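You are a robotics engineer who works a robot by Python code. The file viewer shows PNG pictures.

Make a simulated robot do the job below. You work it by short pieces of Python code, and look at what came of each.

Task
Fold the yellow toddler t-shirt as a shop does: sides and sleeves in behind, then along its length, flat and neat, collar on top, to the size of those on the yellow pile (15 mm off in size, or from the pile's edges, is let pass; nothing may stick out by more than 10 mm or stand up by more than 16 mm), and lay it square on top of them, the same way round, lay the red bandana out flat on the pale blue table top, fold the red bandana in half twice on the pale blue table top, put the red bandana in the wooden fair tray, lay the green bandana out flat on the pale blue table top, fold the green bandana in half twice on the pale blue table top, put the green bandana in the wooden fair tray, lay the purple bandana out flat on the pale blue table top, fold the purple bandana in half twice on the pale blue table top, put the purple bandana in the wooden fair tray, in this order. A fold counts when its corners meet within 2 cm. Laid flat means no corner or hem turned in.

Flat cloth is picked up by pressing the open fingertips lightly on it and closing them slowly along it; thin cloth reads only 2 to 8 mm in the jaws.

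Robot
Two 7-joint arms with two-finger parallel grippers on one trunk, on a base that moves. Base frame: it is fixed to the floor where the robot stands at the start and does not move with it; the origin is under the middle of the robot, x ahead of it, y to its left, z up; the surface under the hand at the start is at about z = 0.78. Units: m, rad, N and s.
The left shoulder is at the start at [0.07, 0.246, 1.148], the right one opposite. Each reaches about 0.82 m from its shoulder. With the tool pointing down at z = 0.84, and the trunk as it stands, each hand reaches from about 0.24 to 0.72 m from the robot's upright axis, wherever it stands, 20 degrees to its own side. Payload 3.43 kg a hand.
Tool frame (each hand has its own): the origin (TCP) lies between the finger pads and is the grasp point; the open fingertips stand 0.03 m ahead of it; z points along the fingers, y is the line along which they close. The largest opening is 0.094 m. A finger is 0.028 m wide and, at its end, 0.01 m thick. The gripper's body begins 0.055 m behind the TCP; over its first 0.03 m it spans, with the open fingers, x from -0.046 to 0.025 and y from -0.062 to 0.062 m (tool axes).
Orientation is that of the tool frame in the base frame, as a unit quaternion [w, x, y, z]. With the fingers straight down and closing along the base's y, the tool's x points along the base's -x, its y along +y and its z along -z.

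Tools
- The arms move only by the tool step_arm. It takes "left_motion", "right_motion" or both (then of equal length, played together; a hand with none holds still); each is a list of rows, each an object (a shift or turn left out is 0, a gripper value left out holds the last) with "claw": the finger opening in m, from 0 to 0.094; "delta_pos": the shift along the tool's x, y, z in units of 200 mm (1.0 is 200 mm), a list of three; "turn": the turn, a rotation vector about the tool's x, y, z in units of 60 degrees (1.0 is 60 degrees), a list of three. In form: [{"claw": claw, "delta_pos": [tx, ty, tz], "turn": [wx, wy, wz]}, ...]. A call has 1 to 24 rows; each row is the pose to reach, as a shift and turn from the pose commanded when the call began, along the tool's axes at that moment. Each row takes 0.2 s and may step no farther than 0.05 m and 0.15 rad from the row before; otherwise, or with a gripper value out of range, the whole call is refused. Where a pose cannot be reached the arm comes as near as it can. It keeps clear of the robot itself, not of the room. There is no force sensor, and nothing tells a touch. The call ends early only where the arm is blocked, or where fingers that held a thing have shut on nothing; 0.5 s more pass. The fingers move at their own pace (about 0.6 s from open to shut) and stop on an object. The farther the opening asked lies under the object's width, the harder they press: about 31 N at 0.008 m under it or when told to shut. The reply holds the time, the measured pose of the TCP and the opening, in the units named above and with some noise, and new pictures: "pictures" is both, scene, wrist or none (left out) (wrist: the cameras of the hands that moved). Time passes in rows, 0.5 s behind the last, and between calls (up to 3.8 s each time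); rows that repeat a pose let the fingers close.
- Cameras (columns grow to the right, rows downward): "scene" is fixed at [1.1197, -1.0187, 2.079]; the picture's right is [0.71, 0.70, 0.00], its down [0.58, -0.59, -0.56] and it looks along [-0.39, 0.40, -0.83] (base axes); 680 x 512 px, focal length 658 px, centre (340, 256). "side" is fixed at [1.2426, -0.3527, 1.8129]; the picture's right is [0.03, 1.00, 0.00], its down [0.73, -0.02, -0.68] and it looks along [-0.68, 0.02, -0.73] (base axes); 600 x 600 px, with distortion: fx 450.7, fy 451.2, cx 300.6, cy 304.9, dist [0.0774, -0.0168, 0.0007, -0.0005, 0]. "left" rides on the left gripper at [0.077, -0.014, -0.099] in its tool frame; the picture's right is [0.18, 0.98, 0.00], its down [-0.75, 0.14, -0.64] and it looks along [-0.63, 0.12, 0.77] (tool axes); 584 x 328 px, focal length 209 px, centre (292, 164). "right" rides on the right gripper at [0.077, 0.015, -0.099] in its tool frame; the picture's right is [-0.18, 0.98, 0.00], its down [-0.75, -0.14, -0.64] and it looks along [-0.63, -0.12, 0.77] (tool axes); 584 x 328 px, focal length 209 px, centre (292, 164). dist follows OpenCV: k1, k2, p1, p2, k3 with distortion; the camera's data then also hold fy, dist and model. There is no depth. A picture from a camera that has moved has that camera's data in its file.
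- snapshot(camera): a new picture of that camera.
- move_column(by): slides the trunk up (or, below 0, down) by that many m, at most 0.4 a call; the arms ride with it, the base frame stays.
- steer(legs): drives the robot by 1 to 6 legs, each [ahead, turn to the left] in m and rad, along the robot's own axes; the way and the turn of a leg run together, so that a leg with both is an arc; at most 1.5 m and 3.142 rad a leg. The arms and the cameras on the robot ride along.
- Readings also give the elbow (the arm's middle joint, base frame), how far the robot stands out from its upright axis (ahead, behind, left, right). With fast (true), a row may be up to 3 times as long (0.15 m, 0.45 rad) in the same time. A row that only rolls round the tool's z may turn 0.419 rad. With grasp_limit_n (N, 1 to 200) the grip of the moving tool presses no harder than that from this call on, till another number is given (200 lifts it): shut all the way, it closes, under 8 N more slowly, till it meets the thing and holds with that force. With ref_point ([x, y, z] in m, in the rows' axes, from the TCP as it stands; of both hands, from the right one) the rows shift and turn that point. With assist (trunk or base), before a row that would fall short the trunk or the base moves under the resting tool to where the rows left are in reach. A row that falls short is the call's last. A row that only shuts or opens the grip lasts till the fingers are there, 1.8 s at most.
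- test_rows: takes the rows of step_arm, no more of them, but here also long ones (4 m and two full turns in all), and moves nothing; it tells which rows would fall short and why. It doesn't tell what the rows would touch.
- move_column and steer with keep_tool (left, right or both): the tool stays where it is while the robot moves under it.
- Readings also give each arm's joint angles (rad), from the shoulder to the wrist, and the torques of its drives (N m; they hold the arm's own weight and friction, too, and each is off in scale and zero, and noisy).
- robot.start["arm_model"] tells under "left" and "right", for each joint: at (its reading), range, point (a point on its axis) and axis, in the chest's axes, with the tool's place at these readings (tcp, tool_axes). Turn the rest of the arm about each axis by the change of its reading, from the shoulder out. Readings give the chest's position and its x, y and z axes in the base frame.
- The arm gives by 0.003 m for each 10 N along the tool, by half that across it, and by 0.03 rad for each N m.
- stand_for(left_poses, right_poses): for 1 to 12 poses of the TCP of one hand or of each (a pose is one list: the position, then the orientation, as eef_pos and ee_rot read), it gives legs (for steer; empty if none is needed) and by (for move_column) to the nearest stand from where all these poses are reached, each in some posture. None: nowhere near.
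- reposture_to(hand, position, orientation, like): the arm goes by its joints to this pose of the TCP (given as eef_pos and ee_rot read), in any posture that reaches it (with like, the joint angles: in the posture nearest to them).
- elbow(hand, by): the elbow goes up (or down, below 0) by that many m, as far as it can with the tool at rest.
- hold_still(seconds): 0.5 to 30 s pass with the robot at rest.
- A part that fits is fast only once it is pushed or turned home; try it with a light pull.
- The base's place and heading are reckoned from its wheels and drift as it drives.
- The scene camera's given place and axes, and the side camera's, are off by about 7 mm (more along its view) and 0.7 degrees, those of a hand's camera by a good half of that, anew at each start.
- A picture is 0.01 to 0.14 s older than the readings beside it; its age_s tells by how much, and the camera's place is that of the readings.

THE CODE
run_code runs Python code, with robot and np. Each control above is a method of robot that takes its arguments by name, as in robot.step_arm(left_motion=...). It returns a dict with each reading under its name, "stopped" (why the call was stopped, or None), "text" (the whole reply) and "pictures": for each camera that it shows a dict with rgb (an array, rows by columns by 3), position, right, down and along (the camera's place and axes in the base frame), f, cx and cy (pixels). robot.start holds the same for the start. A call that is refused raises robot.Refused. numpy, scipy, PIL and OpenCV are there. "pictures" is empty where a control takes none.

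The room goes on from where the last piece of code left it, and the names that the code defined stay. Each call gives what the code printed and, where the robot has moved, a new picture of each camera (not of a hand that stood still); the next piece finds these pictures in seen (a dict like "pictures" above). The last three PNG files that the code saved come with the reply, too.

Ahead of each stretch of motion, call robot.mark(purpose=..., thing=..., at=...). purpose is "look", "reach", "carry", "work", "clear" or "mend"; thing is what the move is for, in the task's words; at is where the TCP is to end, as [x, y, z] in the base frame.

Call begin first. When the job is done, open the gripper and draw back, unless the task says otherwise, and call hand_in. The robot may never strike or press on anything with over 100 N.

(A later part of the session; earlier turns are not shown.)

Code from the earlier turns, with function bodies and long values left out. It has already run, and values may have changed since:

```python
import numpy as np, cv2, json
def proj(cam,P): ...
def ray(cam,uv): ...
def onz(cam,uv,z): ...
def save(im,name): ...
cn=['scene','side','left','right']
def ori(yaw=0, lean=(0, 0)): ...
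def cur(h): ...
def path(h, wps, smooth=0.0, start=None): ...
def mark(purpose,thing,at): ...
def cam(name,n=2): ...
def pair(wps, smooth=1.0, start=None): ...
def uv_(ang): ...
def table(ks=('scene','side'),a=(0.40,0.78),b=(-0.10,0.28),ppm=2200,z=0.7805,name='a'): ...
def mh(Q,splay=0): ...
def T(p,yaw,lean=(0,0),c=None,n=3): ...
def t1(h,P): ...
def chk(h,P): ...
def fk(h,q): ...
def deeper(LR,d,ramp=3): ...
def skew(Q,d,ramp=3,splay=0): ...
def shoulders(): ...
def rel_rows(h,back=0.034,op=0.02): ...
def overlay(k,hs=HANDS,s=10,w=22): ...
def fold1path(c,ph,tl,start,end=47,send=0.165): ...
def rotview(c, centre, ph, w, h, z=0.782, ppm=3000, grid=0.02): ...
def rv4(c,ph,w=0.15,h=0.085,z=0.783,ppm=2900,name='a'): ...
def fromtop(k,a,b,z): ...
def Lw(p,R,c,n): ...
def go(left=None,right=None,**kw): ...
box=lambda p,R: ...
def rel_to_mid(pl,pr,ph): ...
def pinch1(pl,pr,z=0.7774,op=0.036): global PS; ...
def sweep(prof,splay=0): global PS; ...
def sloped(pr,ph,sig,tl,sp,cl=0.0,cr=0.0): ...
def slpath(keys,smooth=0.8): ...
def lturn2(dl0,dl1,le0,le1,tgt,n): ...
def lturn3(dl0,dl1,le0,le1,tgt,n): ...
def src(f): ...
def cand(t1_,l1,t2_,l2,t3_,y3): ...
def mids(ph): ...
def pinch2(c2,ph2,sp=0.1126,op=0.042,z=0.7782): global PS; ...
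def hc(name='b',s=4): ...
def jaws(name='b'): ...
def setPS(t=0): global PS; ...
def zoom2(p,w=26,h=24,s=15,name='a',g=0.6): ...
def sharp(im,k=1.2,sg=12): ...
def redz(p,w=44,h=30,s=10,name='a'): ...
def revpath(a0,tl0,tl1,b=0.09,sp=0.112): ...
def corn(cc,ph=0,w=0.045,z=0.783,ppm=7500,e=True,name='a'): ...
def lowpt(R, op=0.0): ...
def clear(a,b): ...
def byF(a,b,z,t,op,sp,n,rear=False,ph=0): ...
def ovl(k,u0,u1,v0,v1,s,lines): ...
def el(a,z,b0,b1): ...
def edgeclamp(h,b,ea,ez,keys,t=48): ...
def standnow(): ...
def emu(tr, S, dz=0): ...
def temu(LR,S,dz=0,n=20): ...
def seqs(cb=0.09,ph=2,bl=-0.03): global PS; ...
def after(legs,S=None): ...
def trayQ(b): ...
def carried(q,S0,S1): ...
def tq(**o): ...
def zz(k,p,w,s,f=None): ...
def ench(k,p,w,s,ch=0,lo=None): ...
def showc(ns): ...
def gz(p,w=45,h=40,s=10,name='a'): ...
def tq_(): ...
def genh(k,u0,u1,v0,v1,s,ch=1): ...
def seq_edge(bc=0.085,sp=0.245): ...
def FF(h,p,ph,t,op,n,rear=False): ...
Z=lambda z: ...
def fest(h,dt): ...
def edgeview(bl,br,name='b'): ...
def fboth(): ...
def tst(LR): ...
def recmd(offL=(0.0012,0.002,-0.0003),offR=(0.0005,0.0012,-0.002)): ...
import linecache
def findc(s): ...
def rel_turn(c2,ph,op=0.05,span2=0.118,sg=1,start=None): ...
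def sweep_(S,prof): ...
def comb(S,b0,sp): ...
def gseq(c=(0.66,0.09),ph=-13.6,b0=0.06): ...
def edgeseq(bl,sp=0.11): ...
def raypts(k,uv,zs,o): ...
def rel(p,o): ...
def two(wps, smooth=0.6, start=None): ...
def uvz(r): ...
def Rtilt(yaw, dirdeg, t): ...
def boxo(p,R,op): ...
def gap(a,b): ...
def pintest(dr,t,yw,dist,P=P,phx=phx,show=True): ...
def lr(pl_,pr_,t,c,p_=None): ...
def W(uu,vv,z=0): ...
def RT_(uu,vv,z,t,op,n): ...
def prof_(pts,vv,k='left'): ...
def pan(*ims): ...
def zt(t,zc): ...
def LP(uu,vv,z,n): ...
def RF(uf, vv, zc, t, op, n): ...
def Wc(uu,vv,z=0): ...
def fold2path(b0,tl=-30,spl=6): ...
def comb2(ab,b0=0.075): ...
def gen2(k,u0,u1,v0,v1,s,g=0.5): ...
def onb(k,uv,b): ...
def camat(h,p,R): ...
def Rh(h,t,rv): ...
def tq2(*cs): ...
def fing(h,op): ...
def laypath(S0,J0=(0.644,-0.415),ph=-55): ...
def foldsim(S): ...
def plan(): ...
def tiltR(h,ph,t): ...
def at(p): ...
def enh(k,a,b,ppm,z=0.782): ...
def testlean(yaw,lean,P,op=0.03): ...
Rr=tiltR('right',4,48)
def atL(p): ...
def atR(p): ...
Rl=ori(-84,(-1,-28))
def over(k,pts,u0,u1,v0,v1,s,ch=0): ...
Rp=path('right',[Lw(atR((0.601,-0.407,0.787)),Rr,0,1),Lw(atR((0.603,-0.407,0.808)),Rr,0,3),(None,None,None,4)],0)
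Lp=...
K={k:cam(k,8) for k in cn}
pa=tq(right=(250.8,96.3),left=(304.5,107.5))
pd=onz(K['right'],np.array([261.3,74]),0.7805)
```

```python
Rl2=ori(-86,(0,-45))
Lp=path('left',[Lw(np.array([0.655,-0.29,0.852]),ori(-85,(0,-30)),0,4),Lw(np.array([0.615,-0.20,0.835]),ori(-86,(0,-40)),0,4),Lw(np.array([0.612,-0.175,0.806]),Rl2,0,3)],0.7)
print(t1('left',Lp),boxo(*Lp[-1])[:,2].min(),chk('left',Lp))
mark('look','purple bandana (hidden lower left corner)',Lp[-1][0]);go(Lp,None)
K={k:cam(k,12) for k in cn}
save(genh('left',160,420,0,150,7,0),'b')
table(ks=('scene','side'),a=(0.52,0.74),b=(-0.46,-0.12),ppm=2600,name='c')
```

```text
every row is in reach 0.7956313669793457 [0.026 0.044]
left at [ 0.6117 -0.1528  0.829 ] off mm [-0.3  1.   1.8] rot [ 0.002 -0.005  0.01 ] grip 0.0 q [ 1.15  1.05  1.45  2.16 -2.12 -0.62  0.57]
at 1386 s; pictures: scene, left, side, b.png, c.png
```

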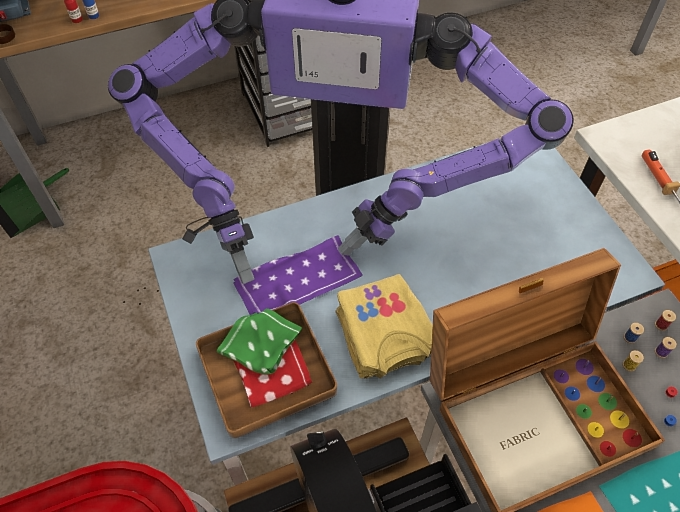

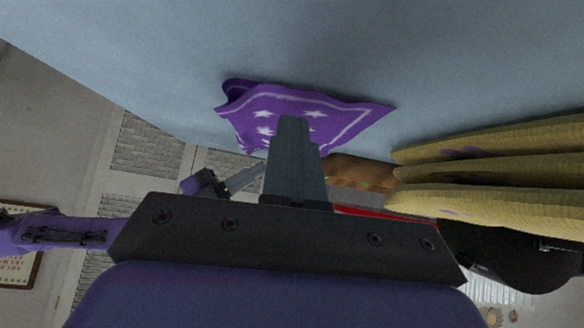

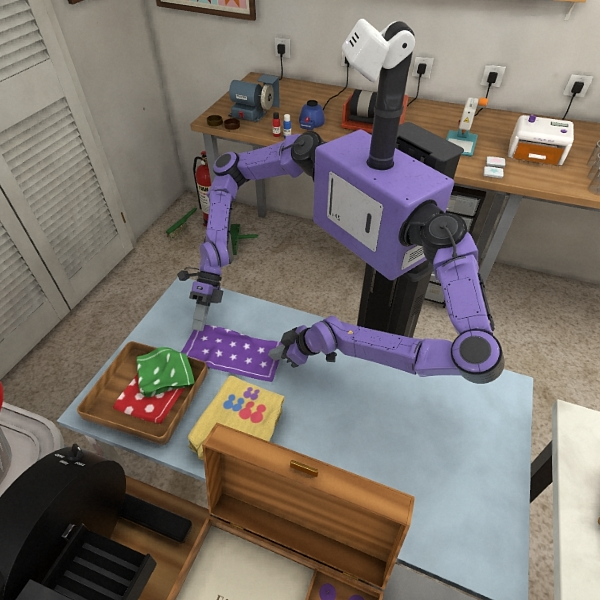

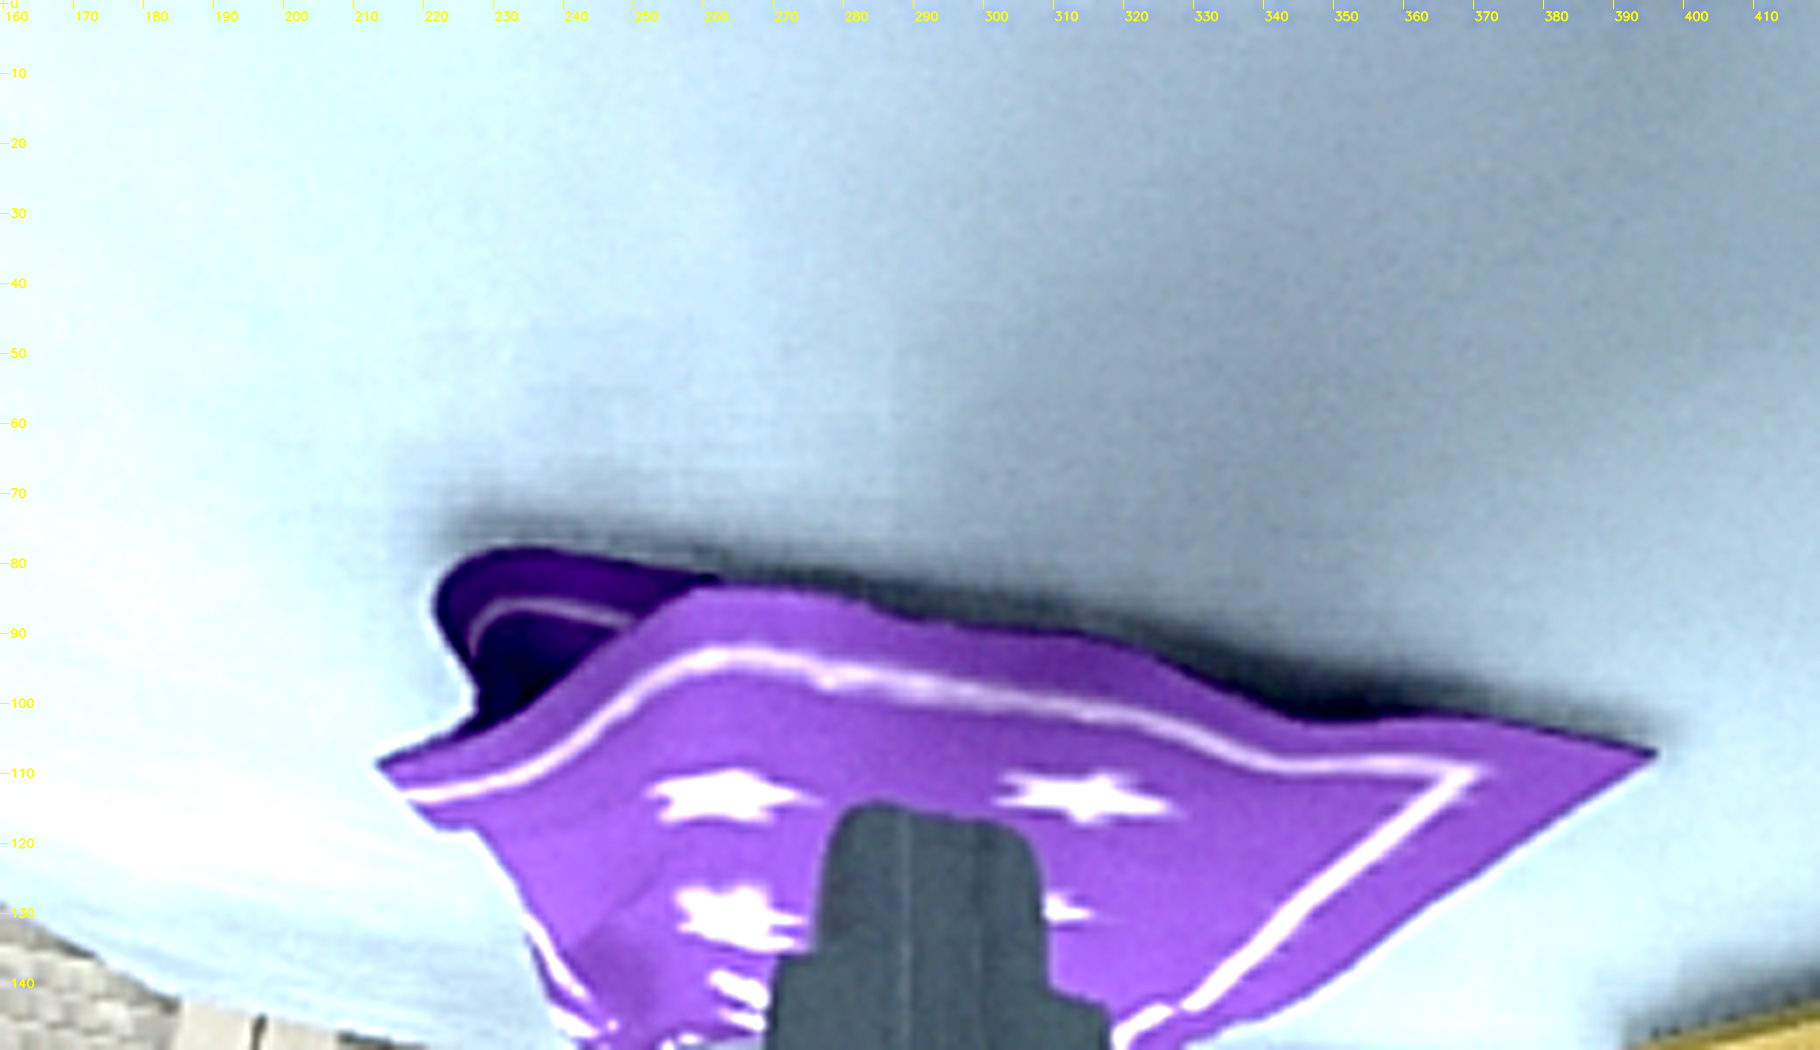

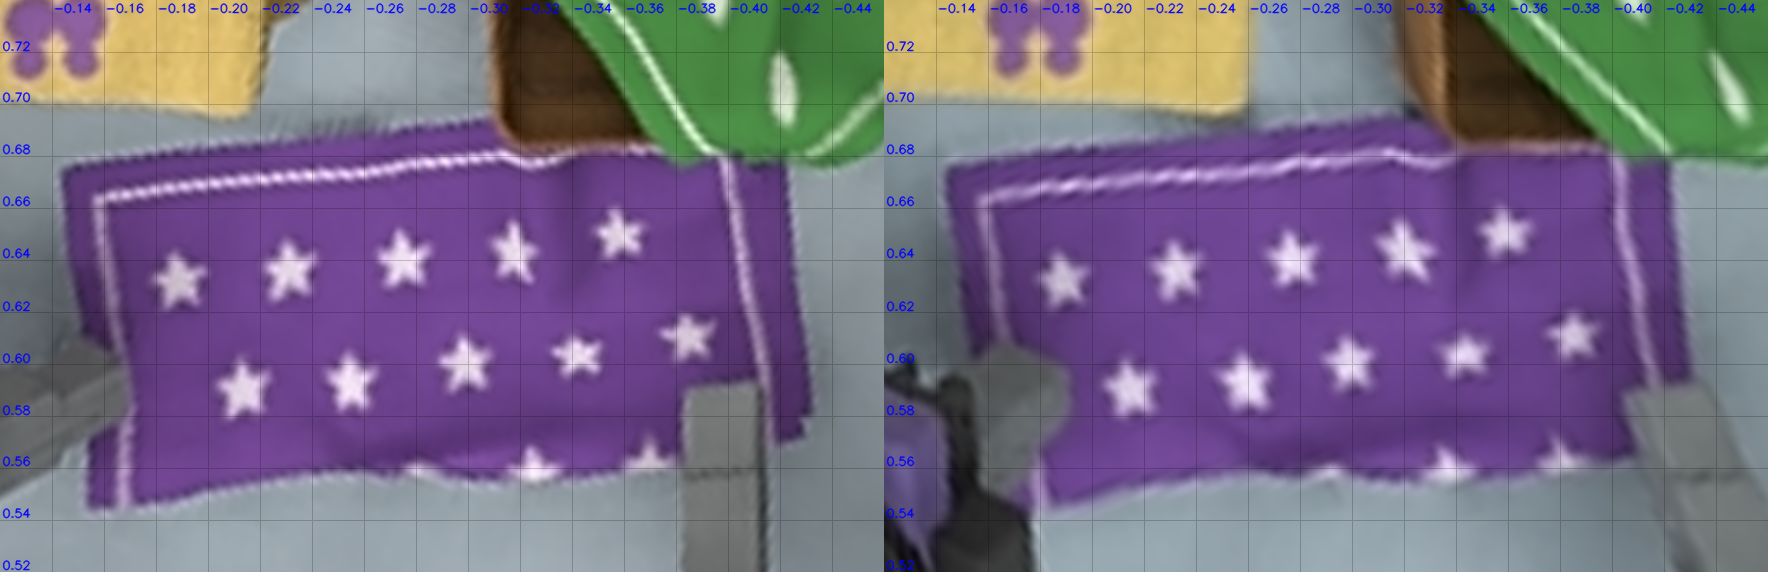

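```python
def onb(k,uv,b0,b1=None):
    r=ray(K[k],np.array(uv,float));P0=K[k]['position'];t=(b0-P0[1])/r[1];return P0+t*r
print('Pb',onz(K['left'],np.array([397,107.5]),0.7815).round(4),onz(K['scene'],proj(K['scene'],np.array([0.6765,-0.144,0.7805])),0.7815))
for uv in[(233,78),(245,79.5),(262,82)]:print('bottom on table',onz(K['left'],np.array(uv,float),0.7808).round(4))
for uv in[(235,85.5),(249,89)]:print('bottom white',onz(K['left'],np.array(uv,float),0.7808).round(4))
for uv in[(260,84),(275,84),(295,89.3),(315,90.5),(370,102)]:print('top edge',onz(K['left'],np.array(uv,float),0.7818).round(4))
bot=np.array([onb('left',uv,-0.160) for uv in[(213.5,109),(221,105),(228,101),(227,96),(223,90),(222,85),(225,80),(233,78)]])
print(bot.round(4),np.linalg.norm(np.diff(bot,axis=0),axis=1).sum())
top=np.array([onb('left',uv,b) for uv,b in[((213.5,109),-0.160),((226,105),-0.16),((236,99),-0.159),((248,90),-0.158),((260,84),-0.157),((275,84),-0.156),((295,89.3),-0.153),((315,90.5),-0.151),((345,102.5),-0.149),((370,102),-0.147),((397,107.5),-0.145)]])
print(top.round(4),np.linalg.norm(np.diff(top,axis=0),axis=1).sum())
im=K['left']['rgb'].astype(float)[70:120,250:410];g=np.clip(im/60,0,1)**0.6*255
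save(cv2.resize(g.astype(np.uint8),None,fx=11,fy=11,interpolation=cv2.INTER_CUBIC),'a')
```

```text
Pb [ 0.6757 -0.1475  0.7815] [ 0.67708093 -0.14427412  0.7815    ]
bottom on table [ 0.568  -0.1676  0.7808]
bottom on table [ 0.5759 -0.1653  0.7808]
bottom on table [ 0.5871 -0.1626  0.7808]
bottom white [ 0.5685 -0.1784  0.7808]
bottom white [ 0.5784 -0.1783  0.7808]
top edge [ 0.586  -0.164   0.7818]
top edge [ 0.5955 -0.1586  0.7818]
top edge [ 0.6088 -0.1587  0.7818]
top edge [ 0.6208 -0.1533  0.7818]
top edge [ 0.6572 -0.1492  0.7818]
[[ 0.5622 -0.16    0.8066]
 [ 0.5659 -0.16    0.8031]
 [ 0.5694 -0.16    0.7996]
 [ 0.5682 -0.16    0.7966]
 [ 0.5651 -0.16    0.7935]
 [ 0.5639 -0.16    0.7905]
 [ 0.565  -0.16    0.7869]
 [ 0.5693 -0.16    0.7844]] 0.029611015982288543
[[ 0.5622 -0.16    0.8066]
 [ 0.5688 -0.16    0.8023]
 [ 0.5739 -0.159   0.7975]
 [ 0.5799 -0.158   0.7904]
 [ 0.5863 -0.157   0.7851]
 [ 0.5954 -0.156   0.7831]
 [ 0.6081 -0.153   0.7846]
 [ 0.6203 -0.151   0.783 ]
 [ 0.6403 -0.149   0.7866]
 [ 0.656  -0.147   0.783 ]
 [ 0.6739 -0.145   0.7829]] 0.12228458356362937
at 1386 s; pictures: a.png
```

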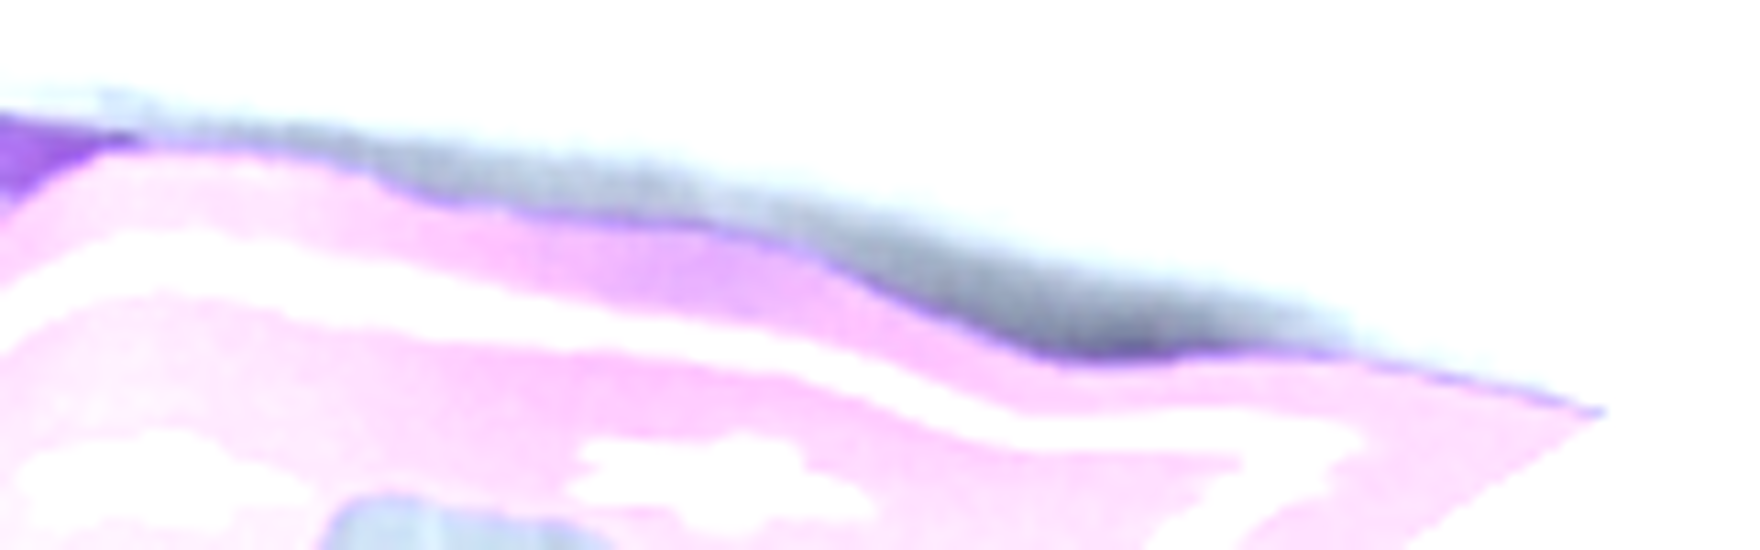

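```python
Rp=path('right',[Lw(np.array([0.60,-0.39,0.84]),tiltR('right',-12,32),0.01,4),T((0.585,-0.33,0.845),35,(6,0),0.04,7),T((0.578,-0.292,0.83),5,(0,0),0.05,4)],0.7)
Lc=cur('left');print(t1('right',Rp),chk('right',Rp),[gap(Lc,b) for b in Rp][-4:])
mark('reach','purple bandana',Rp[-1][0]);go(None,Rp)
K={k:cam(k,10) for k in cn}
save(genh('right',60,540,0,210,4,0),'b')
```

```text
every row is in reach [0.01  0.133] [0.099, 0.092, 0.084, 0.073]
right at [ 0.5784 -0.2917  0.8595] off mm [ 0.4  0.3 -0.5] rot [-0.006 -0.001 -0.004] grip 0.0505 q [ 1.23  0.47  1.71  1.67 -1.25 -1.93  1.18]
at 1390 s; pictures: scene, right, side, b.png
```

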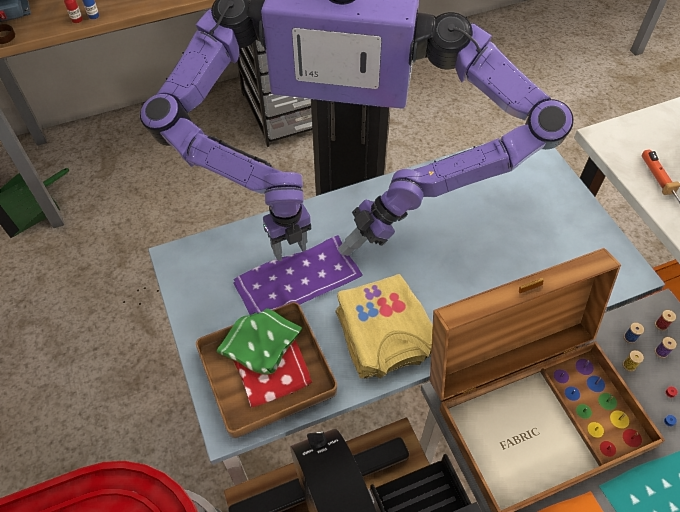

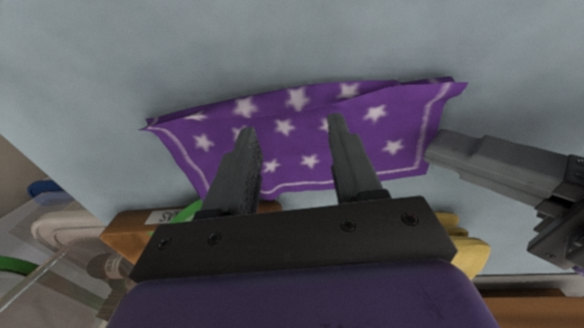

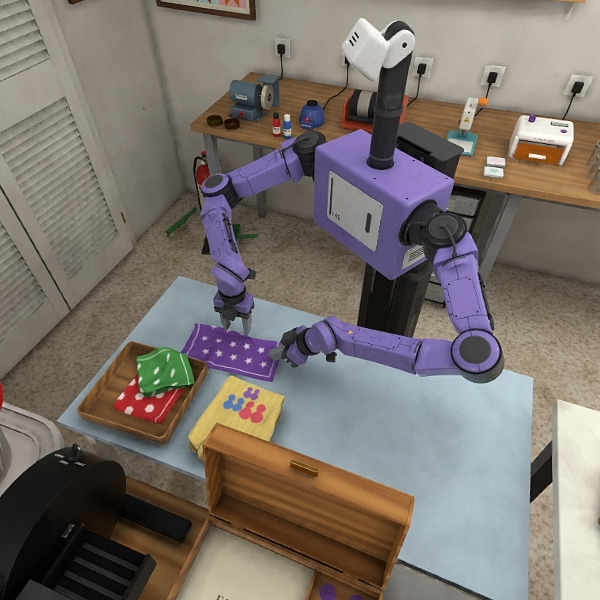

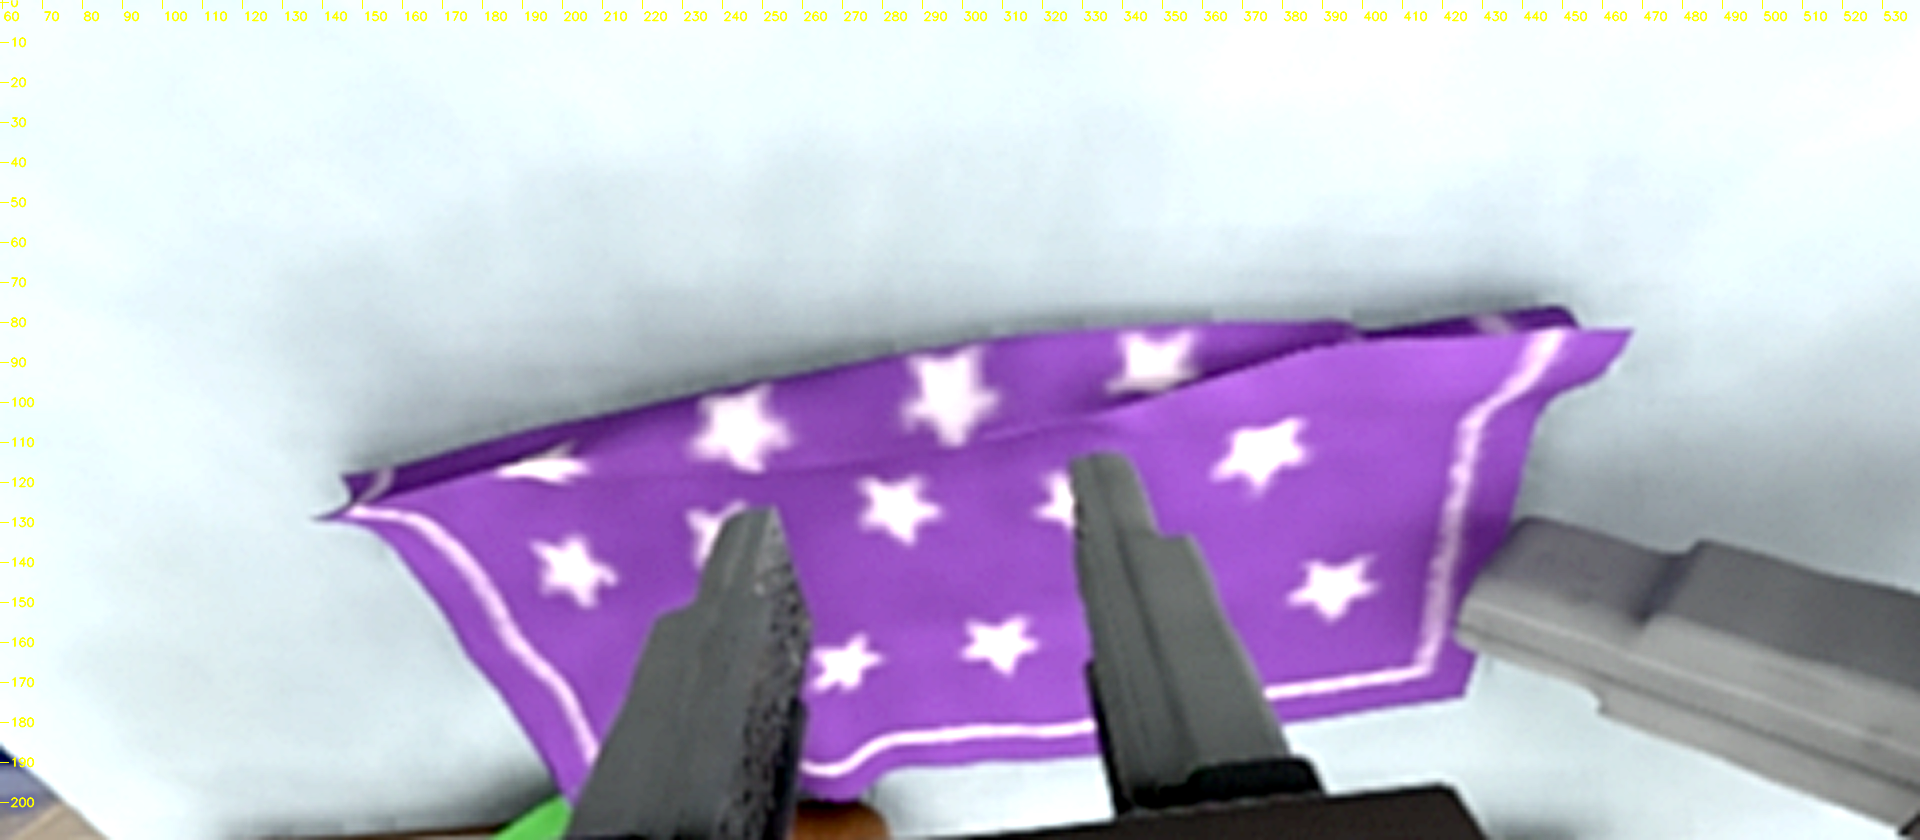

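```python
save(pan(genh('scene',250,330,240,285,12,0),genh('right',220,380,70,140,6,0)),'b')
for z in(0.783,0.786,0.79,0.794):print(z,[onz(K['right'],np.array(uv,float),z).round(4) for uv in[(296,86),(296,98),(297,111),(244,107)]])
print([onz(K['right'],np.array(uv,float),0.7815).round(4) for uv in[(284,127),(309,160.5),(310,188.5),(426,174),(374,113)]],K['right']['position'])
```

```text
0.783 [array([ 0.5606, -0.2853,  0.783 ]), array([ 0.5708, -0.2862,  0.783 ]), array([ 0.583 , -0.2863,  0.783 ]), array([ 0.5749, -0.3332,  0.783 ])]
0.786 [array([ 0.5595, -0.2853,  0.786 ]), array([ 0.5696, -0.2861,  0.786 ]), array([ 0.5815, -0.2862,  0.786 ]), array([ 0.5736, -0.3323,  0.786 ])]
0.79 [array([ 0.5581, -0.2852,  0.79  ]), array([ 0.568, -0.286,  0.79 ]), array([ 0.5797, -0.2861,  0.79  ]), array([ 0.5719, -0.3311,  0.79  ])]
0.794 [array([ 0.5568, -0.2851,  0.794 ]), array([ 0.5664, -0.2859,  0.794 ]), array([ 0.5778, -0.286 ,  0.794 ]), array([ 0.5702, -0.3299,  0.794 ])]
[array([ 0.599 , -0.3001,  0.7815]), array([ 0.6423, -0.2779,  0.7815]), array([ 0.6861, -0.2786,  0.7815]), array([ 0.6737, -0.1461,  0.7815]), array([ 0.592 , -0.2164,  0.7815])] [ 0.49968619 -0.28134196  0.9592391 ]
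at 1390 s; pictures: b.png
```

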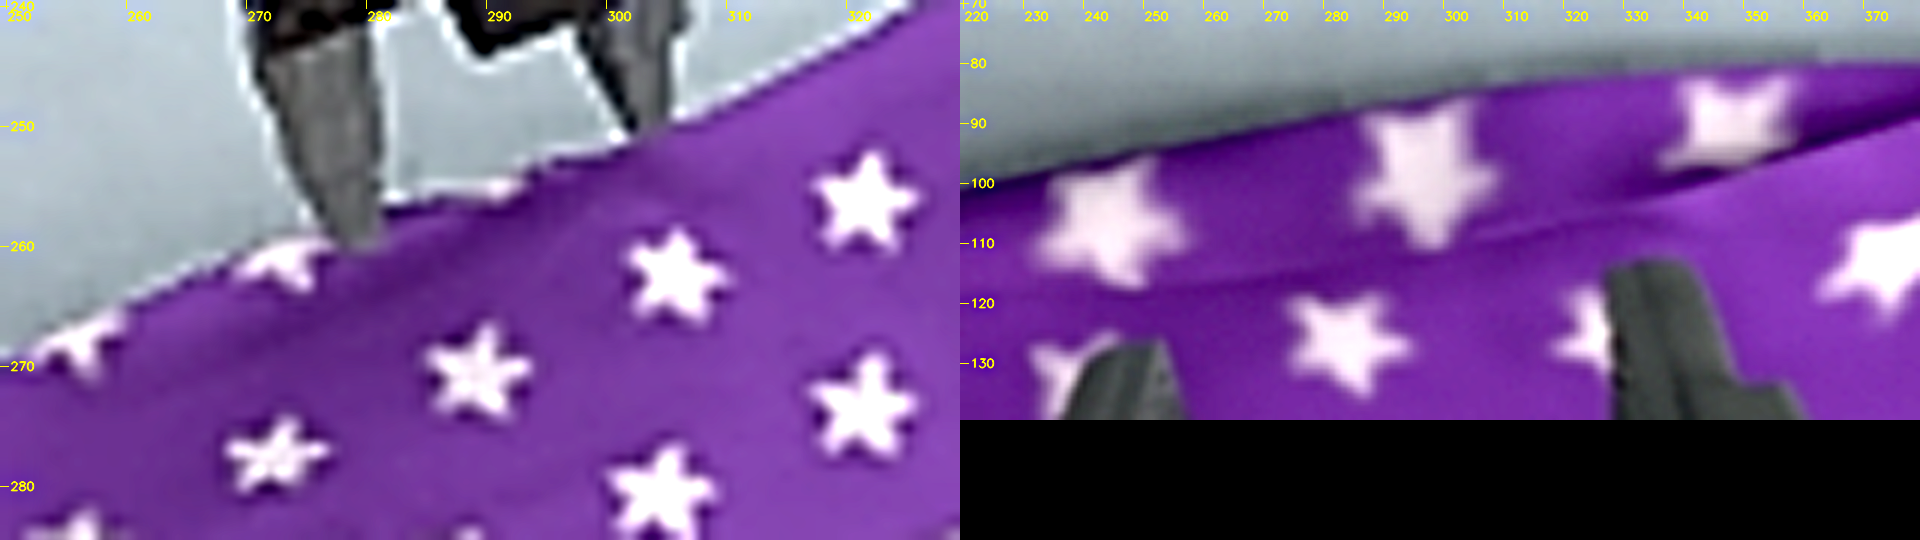

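```python
ph=-84.3;sp=0.1075;u,v=uv_(ph);F0=np.array([0.6735,-0.2955,0]);C0=F0-v*sp/2;print(C0,F0-v*sp)
def byfar(F,z,ph,t,n,c=0):
    u,v=uv_(ph);return (np.array([F[0],F[1],0])-v*sp/2+Z(z),ph,sp,t,c,n)
def fold2seq(phE):
    S=[*C0[:2],0.7785,ph,sp,0,0]
    Qa=pair([byfar((0.674,-0.30),0.80,ph,0,2),byfar((0.675,-0.315),0.832,ph+2,6,2),byfar((0.675,-0.345),0.872,ph+(phE-ph)*0.3,17,3),byfar((0.675,-0.38),0.90,ph+(phE-ph)*0.6,33,3),byfar((0.680,-0.41),0.905,ph+(phE-ph)*0.85,45,3),byfar((0.685,-0.435),0.902,phE,52,3)],0.8,start=S)
    u,v=uv_(phE);J=np.array([0.675,-0.42,0])
    Qb=pair([byfar(J-s*u,z,phE,t,n) for s,z,t,n in[(-0.02,0.89,52,2),(0.0,0.888,52,2),(0.022,0.879,52,1),(0.046,0.858,51,2),(0.069,0.833,49.5,2),(0.086,0.811,48,2),(0.095,0.798,47,2)]],0,start=Qa[-1])
    return Qa,Qb
Qh=np.array([[*C0[:2],0.828,ph,sp,0,0.05]]);Lh,Rh=mh(Qh,0.5)
Lp=path('left',[Lw(np.array([0.63,-0.185,0.85]),ori(-95,(0,-28)),0.01,4),T((0.672,-0.235,0.86),-140,(0,-8),0.035,6),(*Lh[0],5)],0.7)
Rp=path('right',[(*Rh[0],5),(None,None,None,10)],0)
print(chk('left',Lp),[gap(a,b) for a,b in zip(Lp,Rp)][::2],tst((Lp,Rp)))
for phE in(-45,-55,-65):
    Qa,Qb=fold2seq(phE);a=mh(np.vstack([Qa[::3],Qb[1::3],Qb[-1:]]),0.5)
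    print(phE,tst((Lp[2::4]+[Lp[-1]]+a[0],Rp[2::4]+[Rp[-1]]+a[1]))[:300])
    B=boxo(*a[0][-1]);print('  left hand extent a',B[:,0].max().round(3),'low',B[:-48,2].min().round(3),np.round(Qb[-1],3))
```

```text
[ 0.62001576 -0.30083844  0.        ] [ 0.56653153 -0.30617687  0.        ]
[0.014 0.143] [0.072, 0.059, 0.045, 0.028, 0.019, 0.014, 0.011, 0.017] every row is in reach
-45 every row is in reach
  left hand extent a 0.627 low 0.81 [  0.57   -0.391   0.798 -45.      0.108  47.      0.   ]
-55 every row is in reach
  left hand extent a 0.658 low 0.81 [  0.576  -0.373   0.798 -55.      0.108  47.      0.   ]
-65 every row is in reach
  left hand extent a 0.69 low 0.81 [  0.586  -0.357   0.798 -65.      0.108  47.      0.   ]
at 1390 s; pictures: scene, side
```

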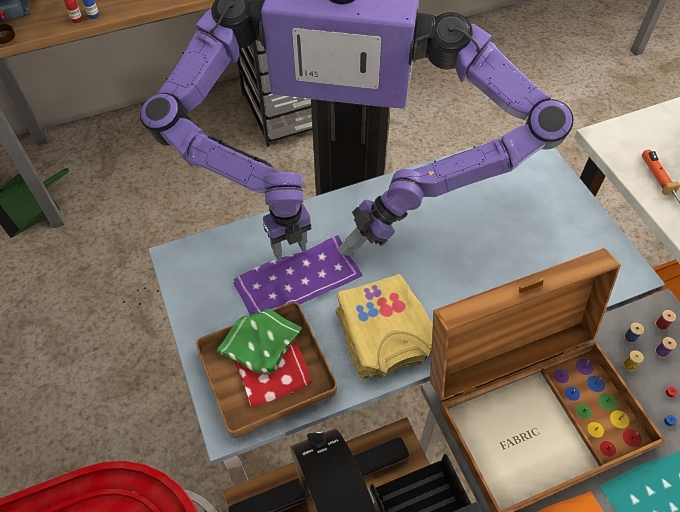

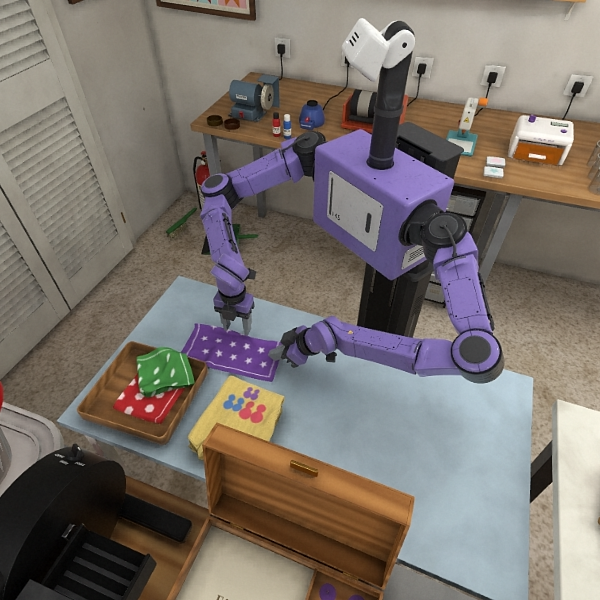

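```python
Qh=np.array([[*C0[:2],0.815,ph,sp,0,0.05]]);Lh,Rh=mh(Qh,0.5)
Lp=path('left',[Lw(np.array([0.635,-0.185,0.852]),ori(-95,(0,-28)),0.01,4),T((0.682,-0.225,0.866),-140,(0,-8),0.035,7),T((0.682,-0.288,0.84),-172,(0,0),0.05,5),(*Lh[0],2)],0.6)
Rp=path('right',[(None,None,None,8),(*Rh[0],10)],0)
print(chk('left',Lp),[gap(a,b) for a,b in zip(Lp,Rp)][::2],tst((Lp,Rp)))
mark('reach','purple bandana',Lp[-1][0]);go(Lp,Rp)
K={k:cam(k,8) for k in cn}
table(ks=('left','right'),a=(0.52,0.74),b=(-0.46,-0.12),ppm=2600,name='b',z=0.7815)
```

```text
[0.015 0.122] [0.069, 0.051, 0.034, 0.021, 0.017, 0.017, 0.014, 0.018, 0.019] every row is in reach
left at [ 0.6738 -0.2944  0.8464] off mm [0.  1.  1.4] rot [ 0.003 -0.008  0.006] grip 0.0502 q [ 1.43  0.12  1.47  1.09 -1.13 -1.68 -1.  ]
right at [ 0.5669 -0.3056  0.8451] off mm [0.6 0.6 0.1] rot [ 0.001  0.003 -0.005] grip 0.0505 q [ 1.2   0.53  1.7   1.7  -1.29 -1.89  1.12]
at 1394 s; pictures: scene, right, left, side, b.png
```

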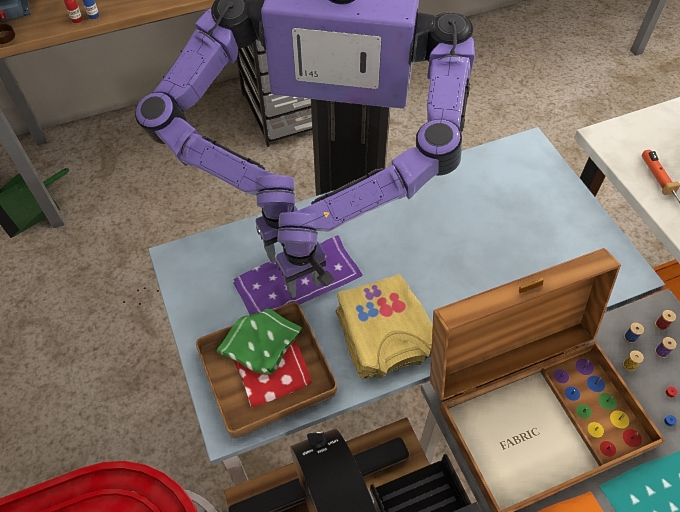

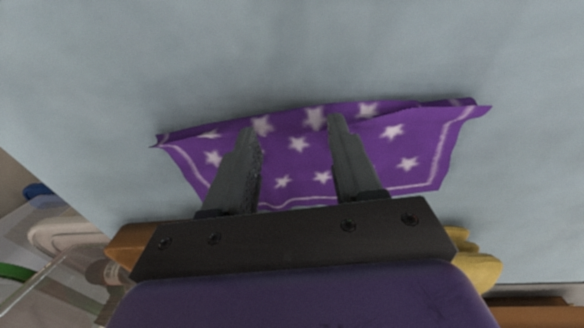

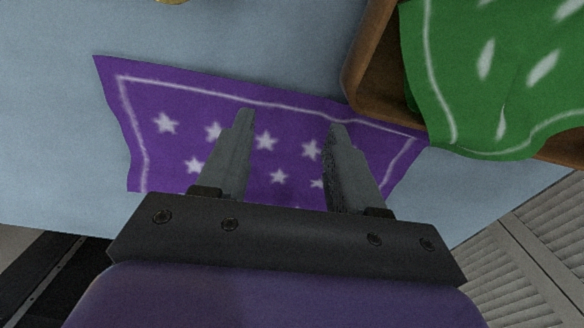

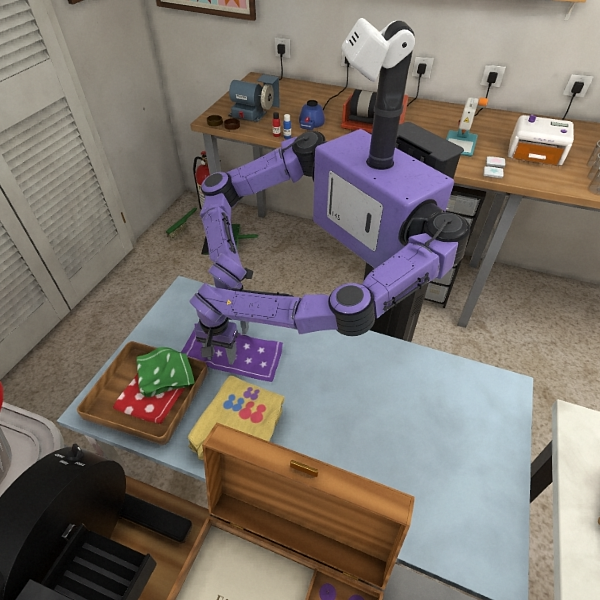

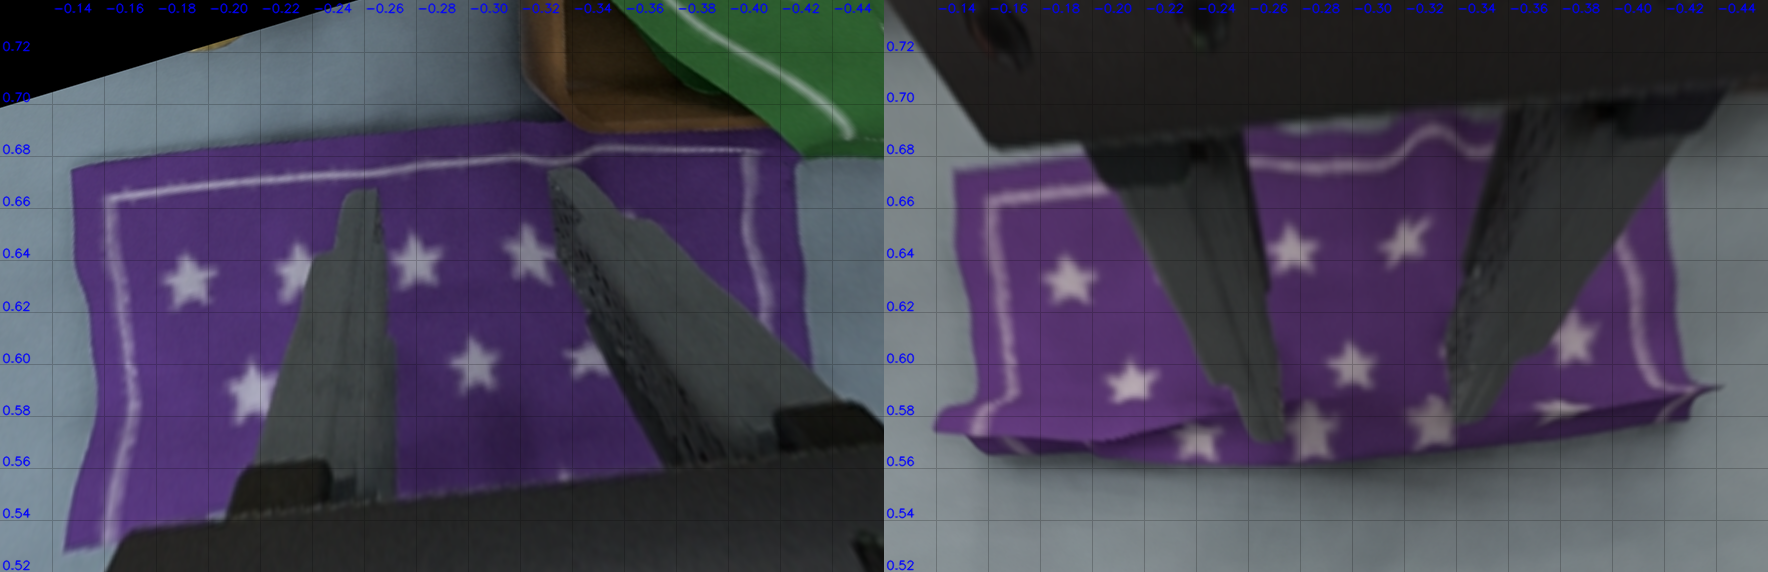

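```python
RL=Lh[0][1];RR=Rh[0][1]
pl=np.array([0.6735,-0.2967,0]);pr=np.array([0.5665,-0.3042,0])
Lp=path('left',[Lw(pl+Z(0.80)+[0.002,0,0],RL,0.05,2),Lw(pl+Z(0.785),RL,0.05,2),Lw(pl+Z(0.7772),RL,0.05,2)],0)
Rp=path('right',[Lw(pr+Z(0.80)+[0.005,0,0],RR,0.05,2),Lw(pr+Z(0.785)+[0.0015,0,0],RR,0.05,2),Lw(pr+Z(0.7767),RR,0.05,2)],0)
go(Lp,Rp)
K={k:cam(k,8) for k in cn}
table(ks=('left','right'),a=(0.52,0.74),b=(-0.46,-0.12),ppm=2600,name='b',z=0.7815)
```

```text
left at [ 0.6743 -0.2953  0.8117] off mm [0.5 1.3 4.5] rot [ 0.001 -0.011  0.006] grip 0.0502 q [ 1.38  0.09  1.43  1.02 -1.18 -1.6  -1.06]
right at [ 0.5675 -0.3028  0.8099] off mm [1.2 1.4 3.2] rot [ 0.002 -0.001 -0.007] grip 0.0502 q [ 1.14  0.51  1.69  1.66 -1.39 -1.81  1.07]
at 1396 s; pictures: scene, right, left, side, b.png
```

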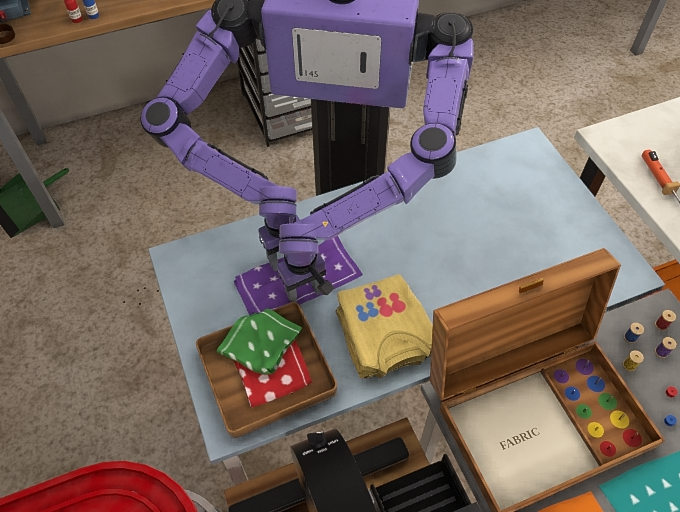

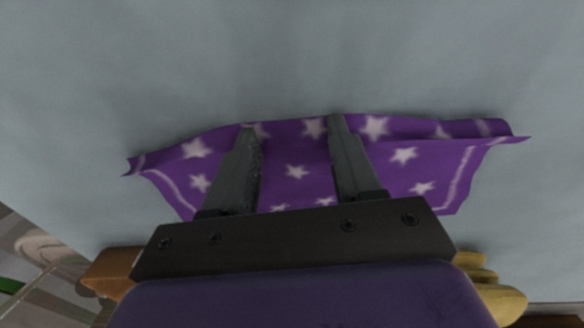

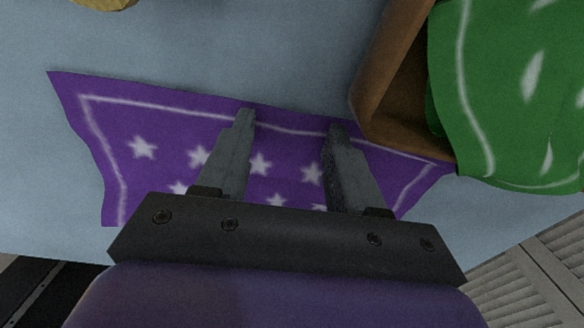

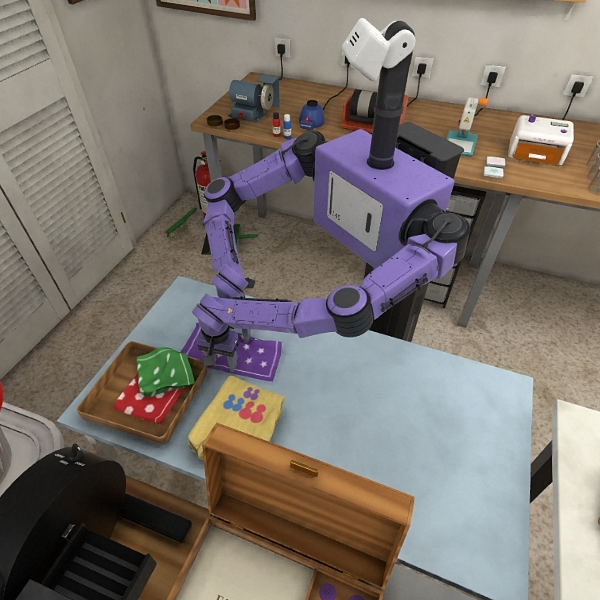

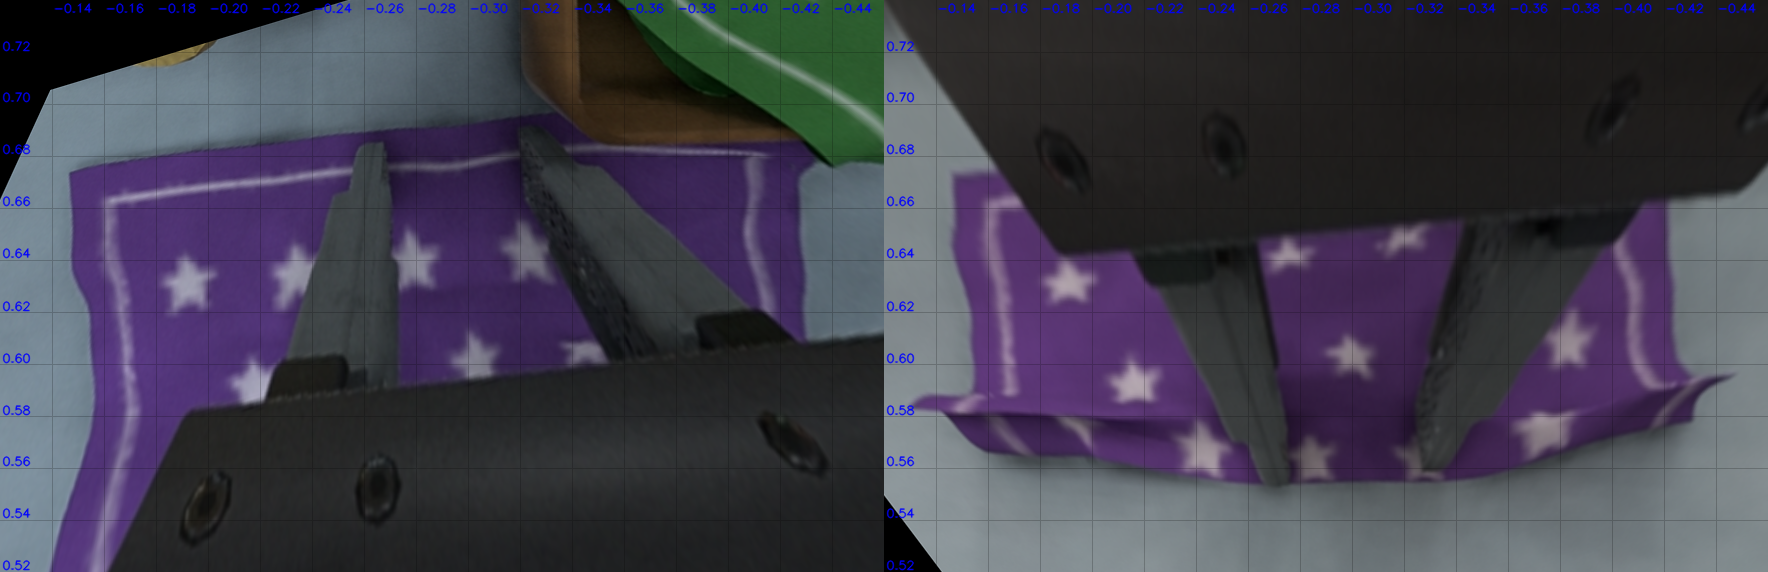

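```python
Lp=path('left',[(None,None,0.0,10)],0);Rp=path('right',[(None,None,0.0,10)],0)
mark('work','purple bandana (second fold)',Lp[-1][0]);go(Lp,Rp)
K={k:cam(k,8) for k in cn}
table(ks=('left','right'),a=(0.52,0.74),b=(-0.46,-0.12),ppm=2600,name='b',z=0.7815)
save(pan(genh('left',240,350,85,175,8,0),genh('right',235,345,85,175,8,0)),'a')
```

```text
left at [ 0.6739 -0.2952  0.8117] off mm [0.1 1.5 4.5] rot [-0.002 -0.007  0.006] grip 0.0026 q [ 1.37  0.09  1.45  1.02 -1.19 -1.61 -1.05]
right at [ 0.5669 -0.3028  0.8099] off mm [0.7 1.5 3.2] rot [ 0.005 -0.004 -0.006] grip 0.0052 q [ 1.14  0.51  1.69  1.67 -1.39 -1.8   1.07]
at 1404 s; pictures: scene, right, left, side, b.png, a.png
```

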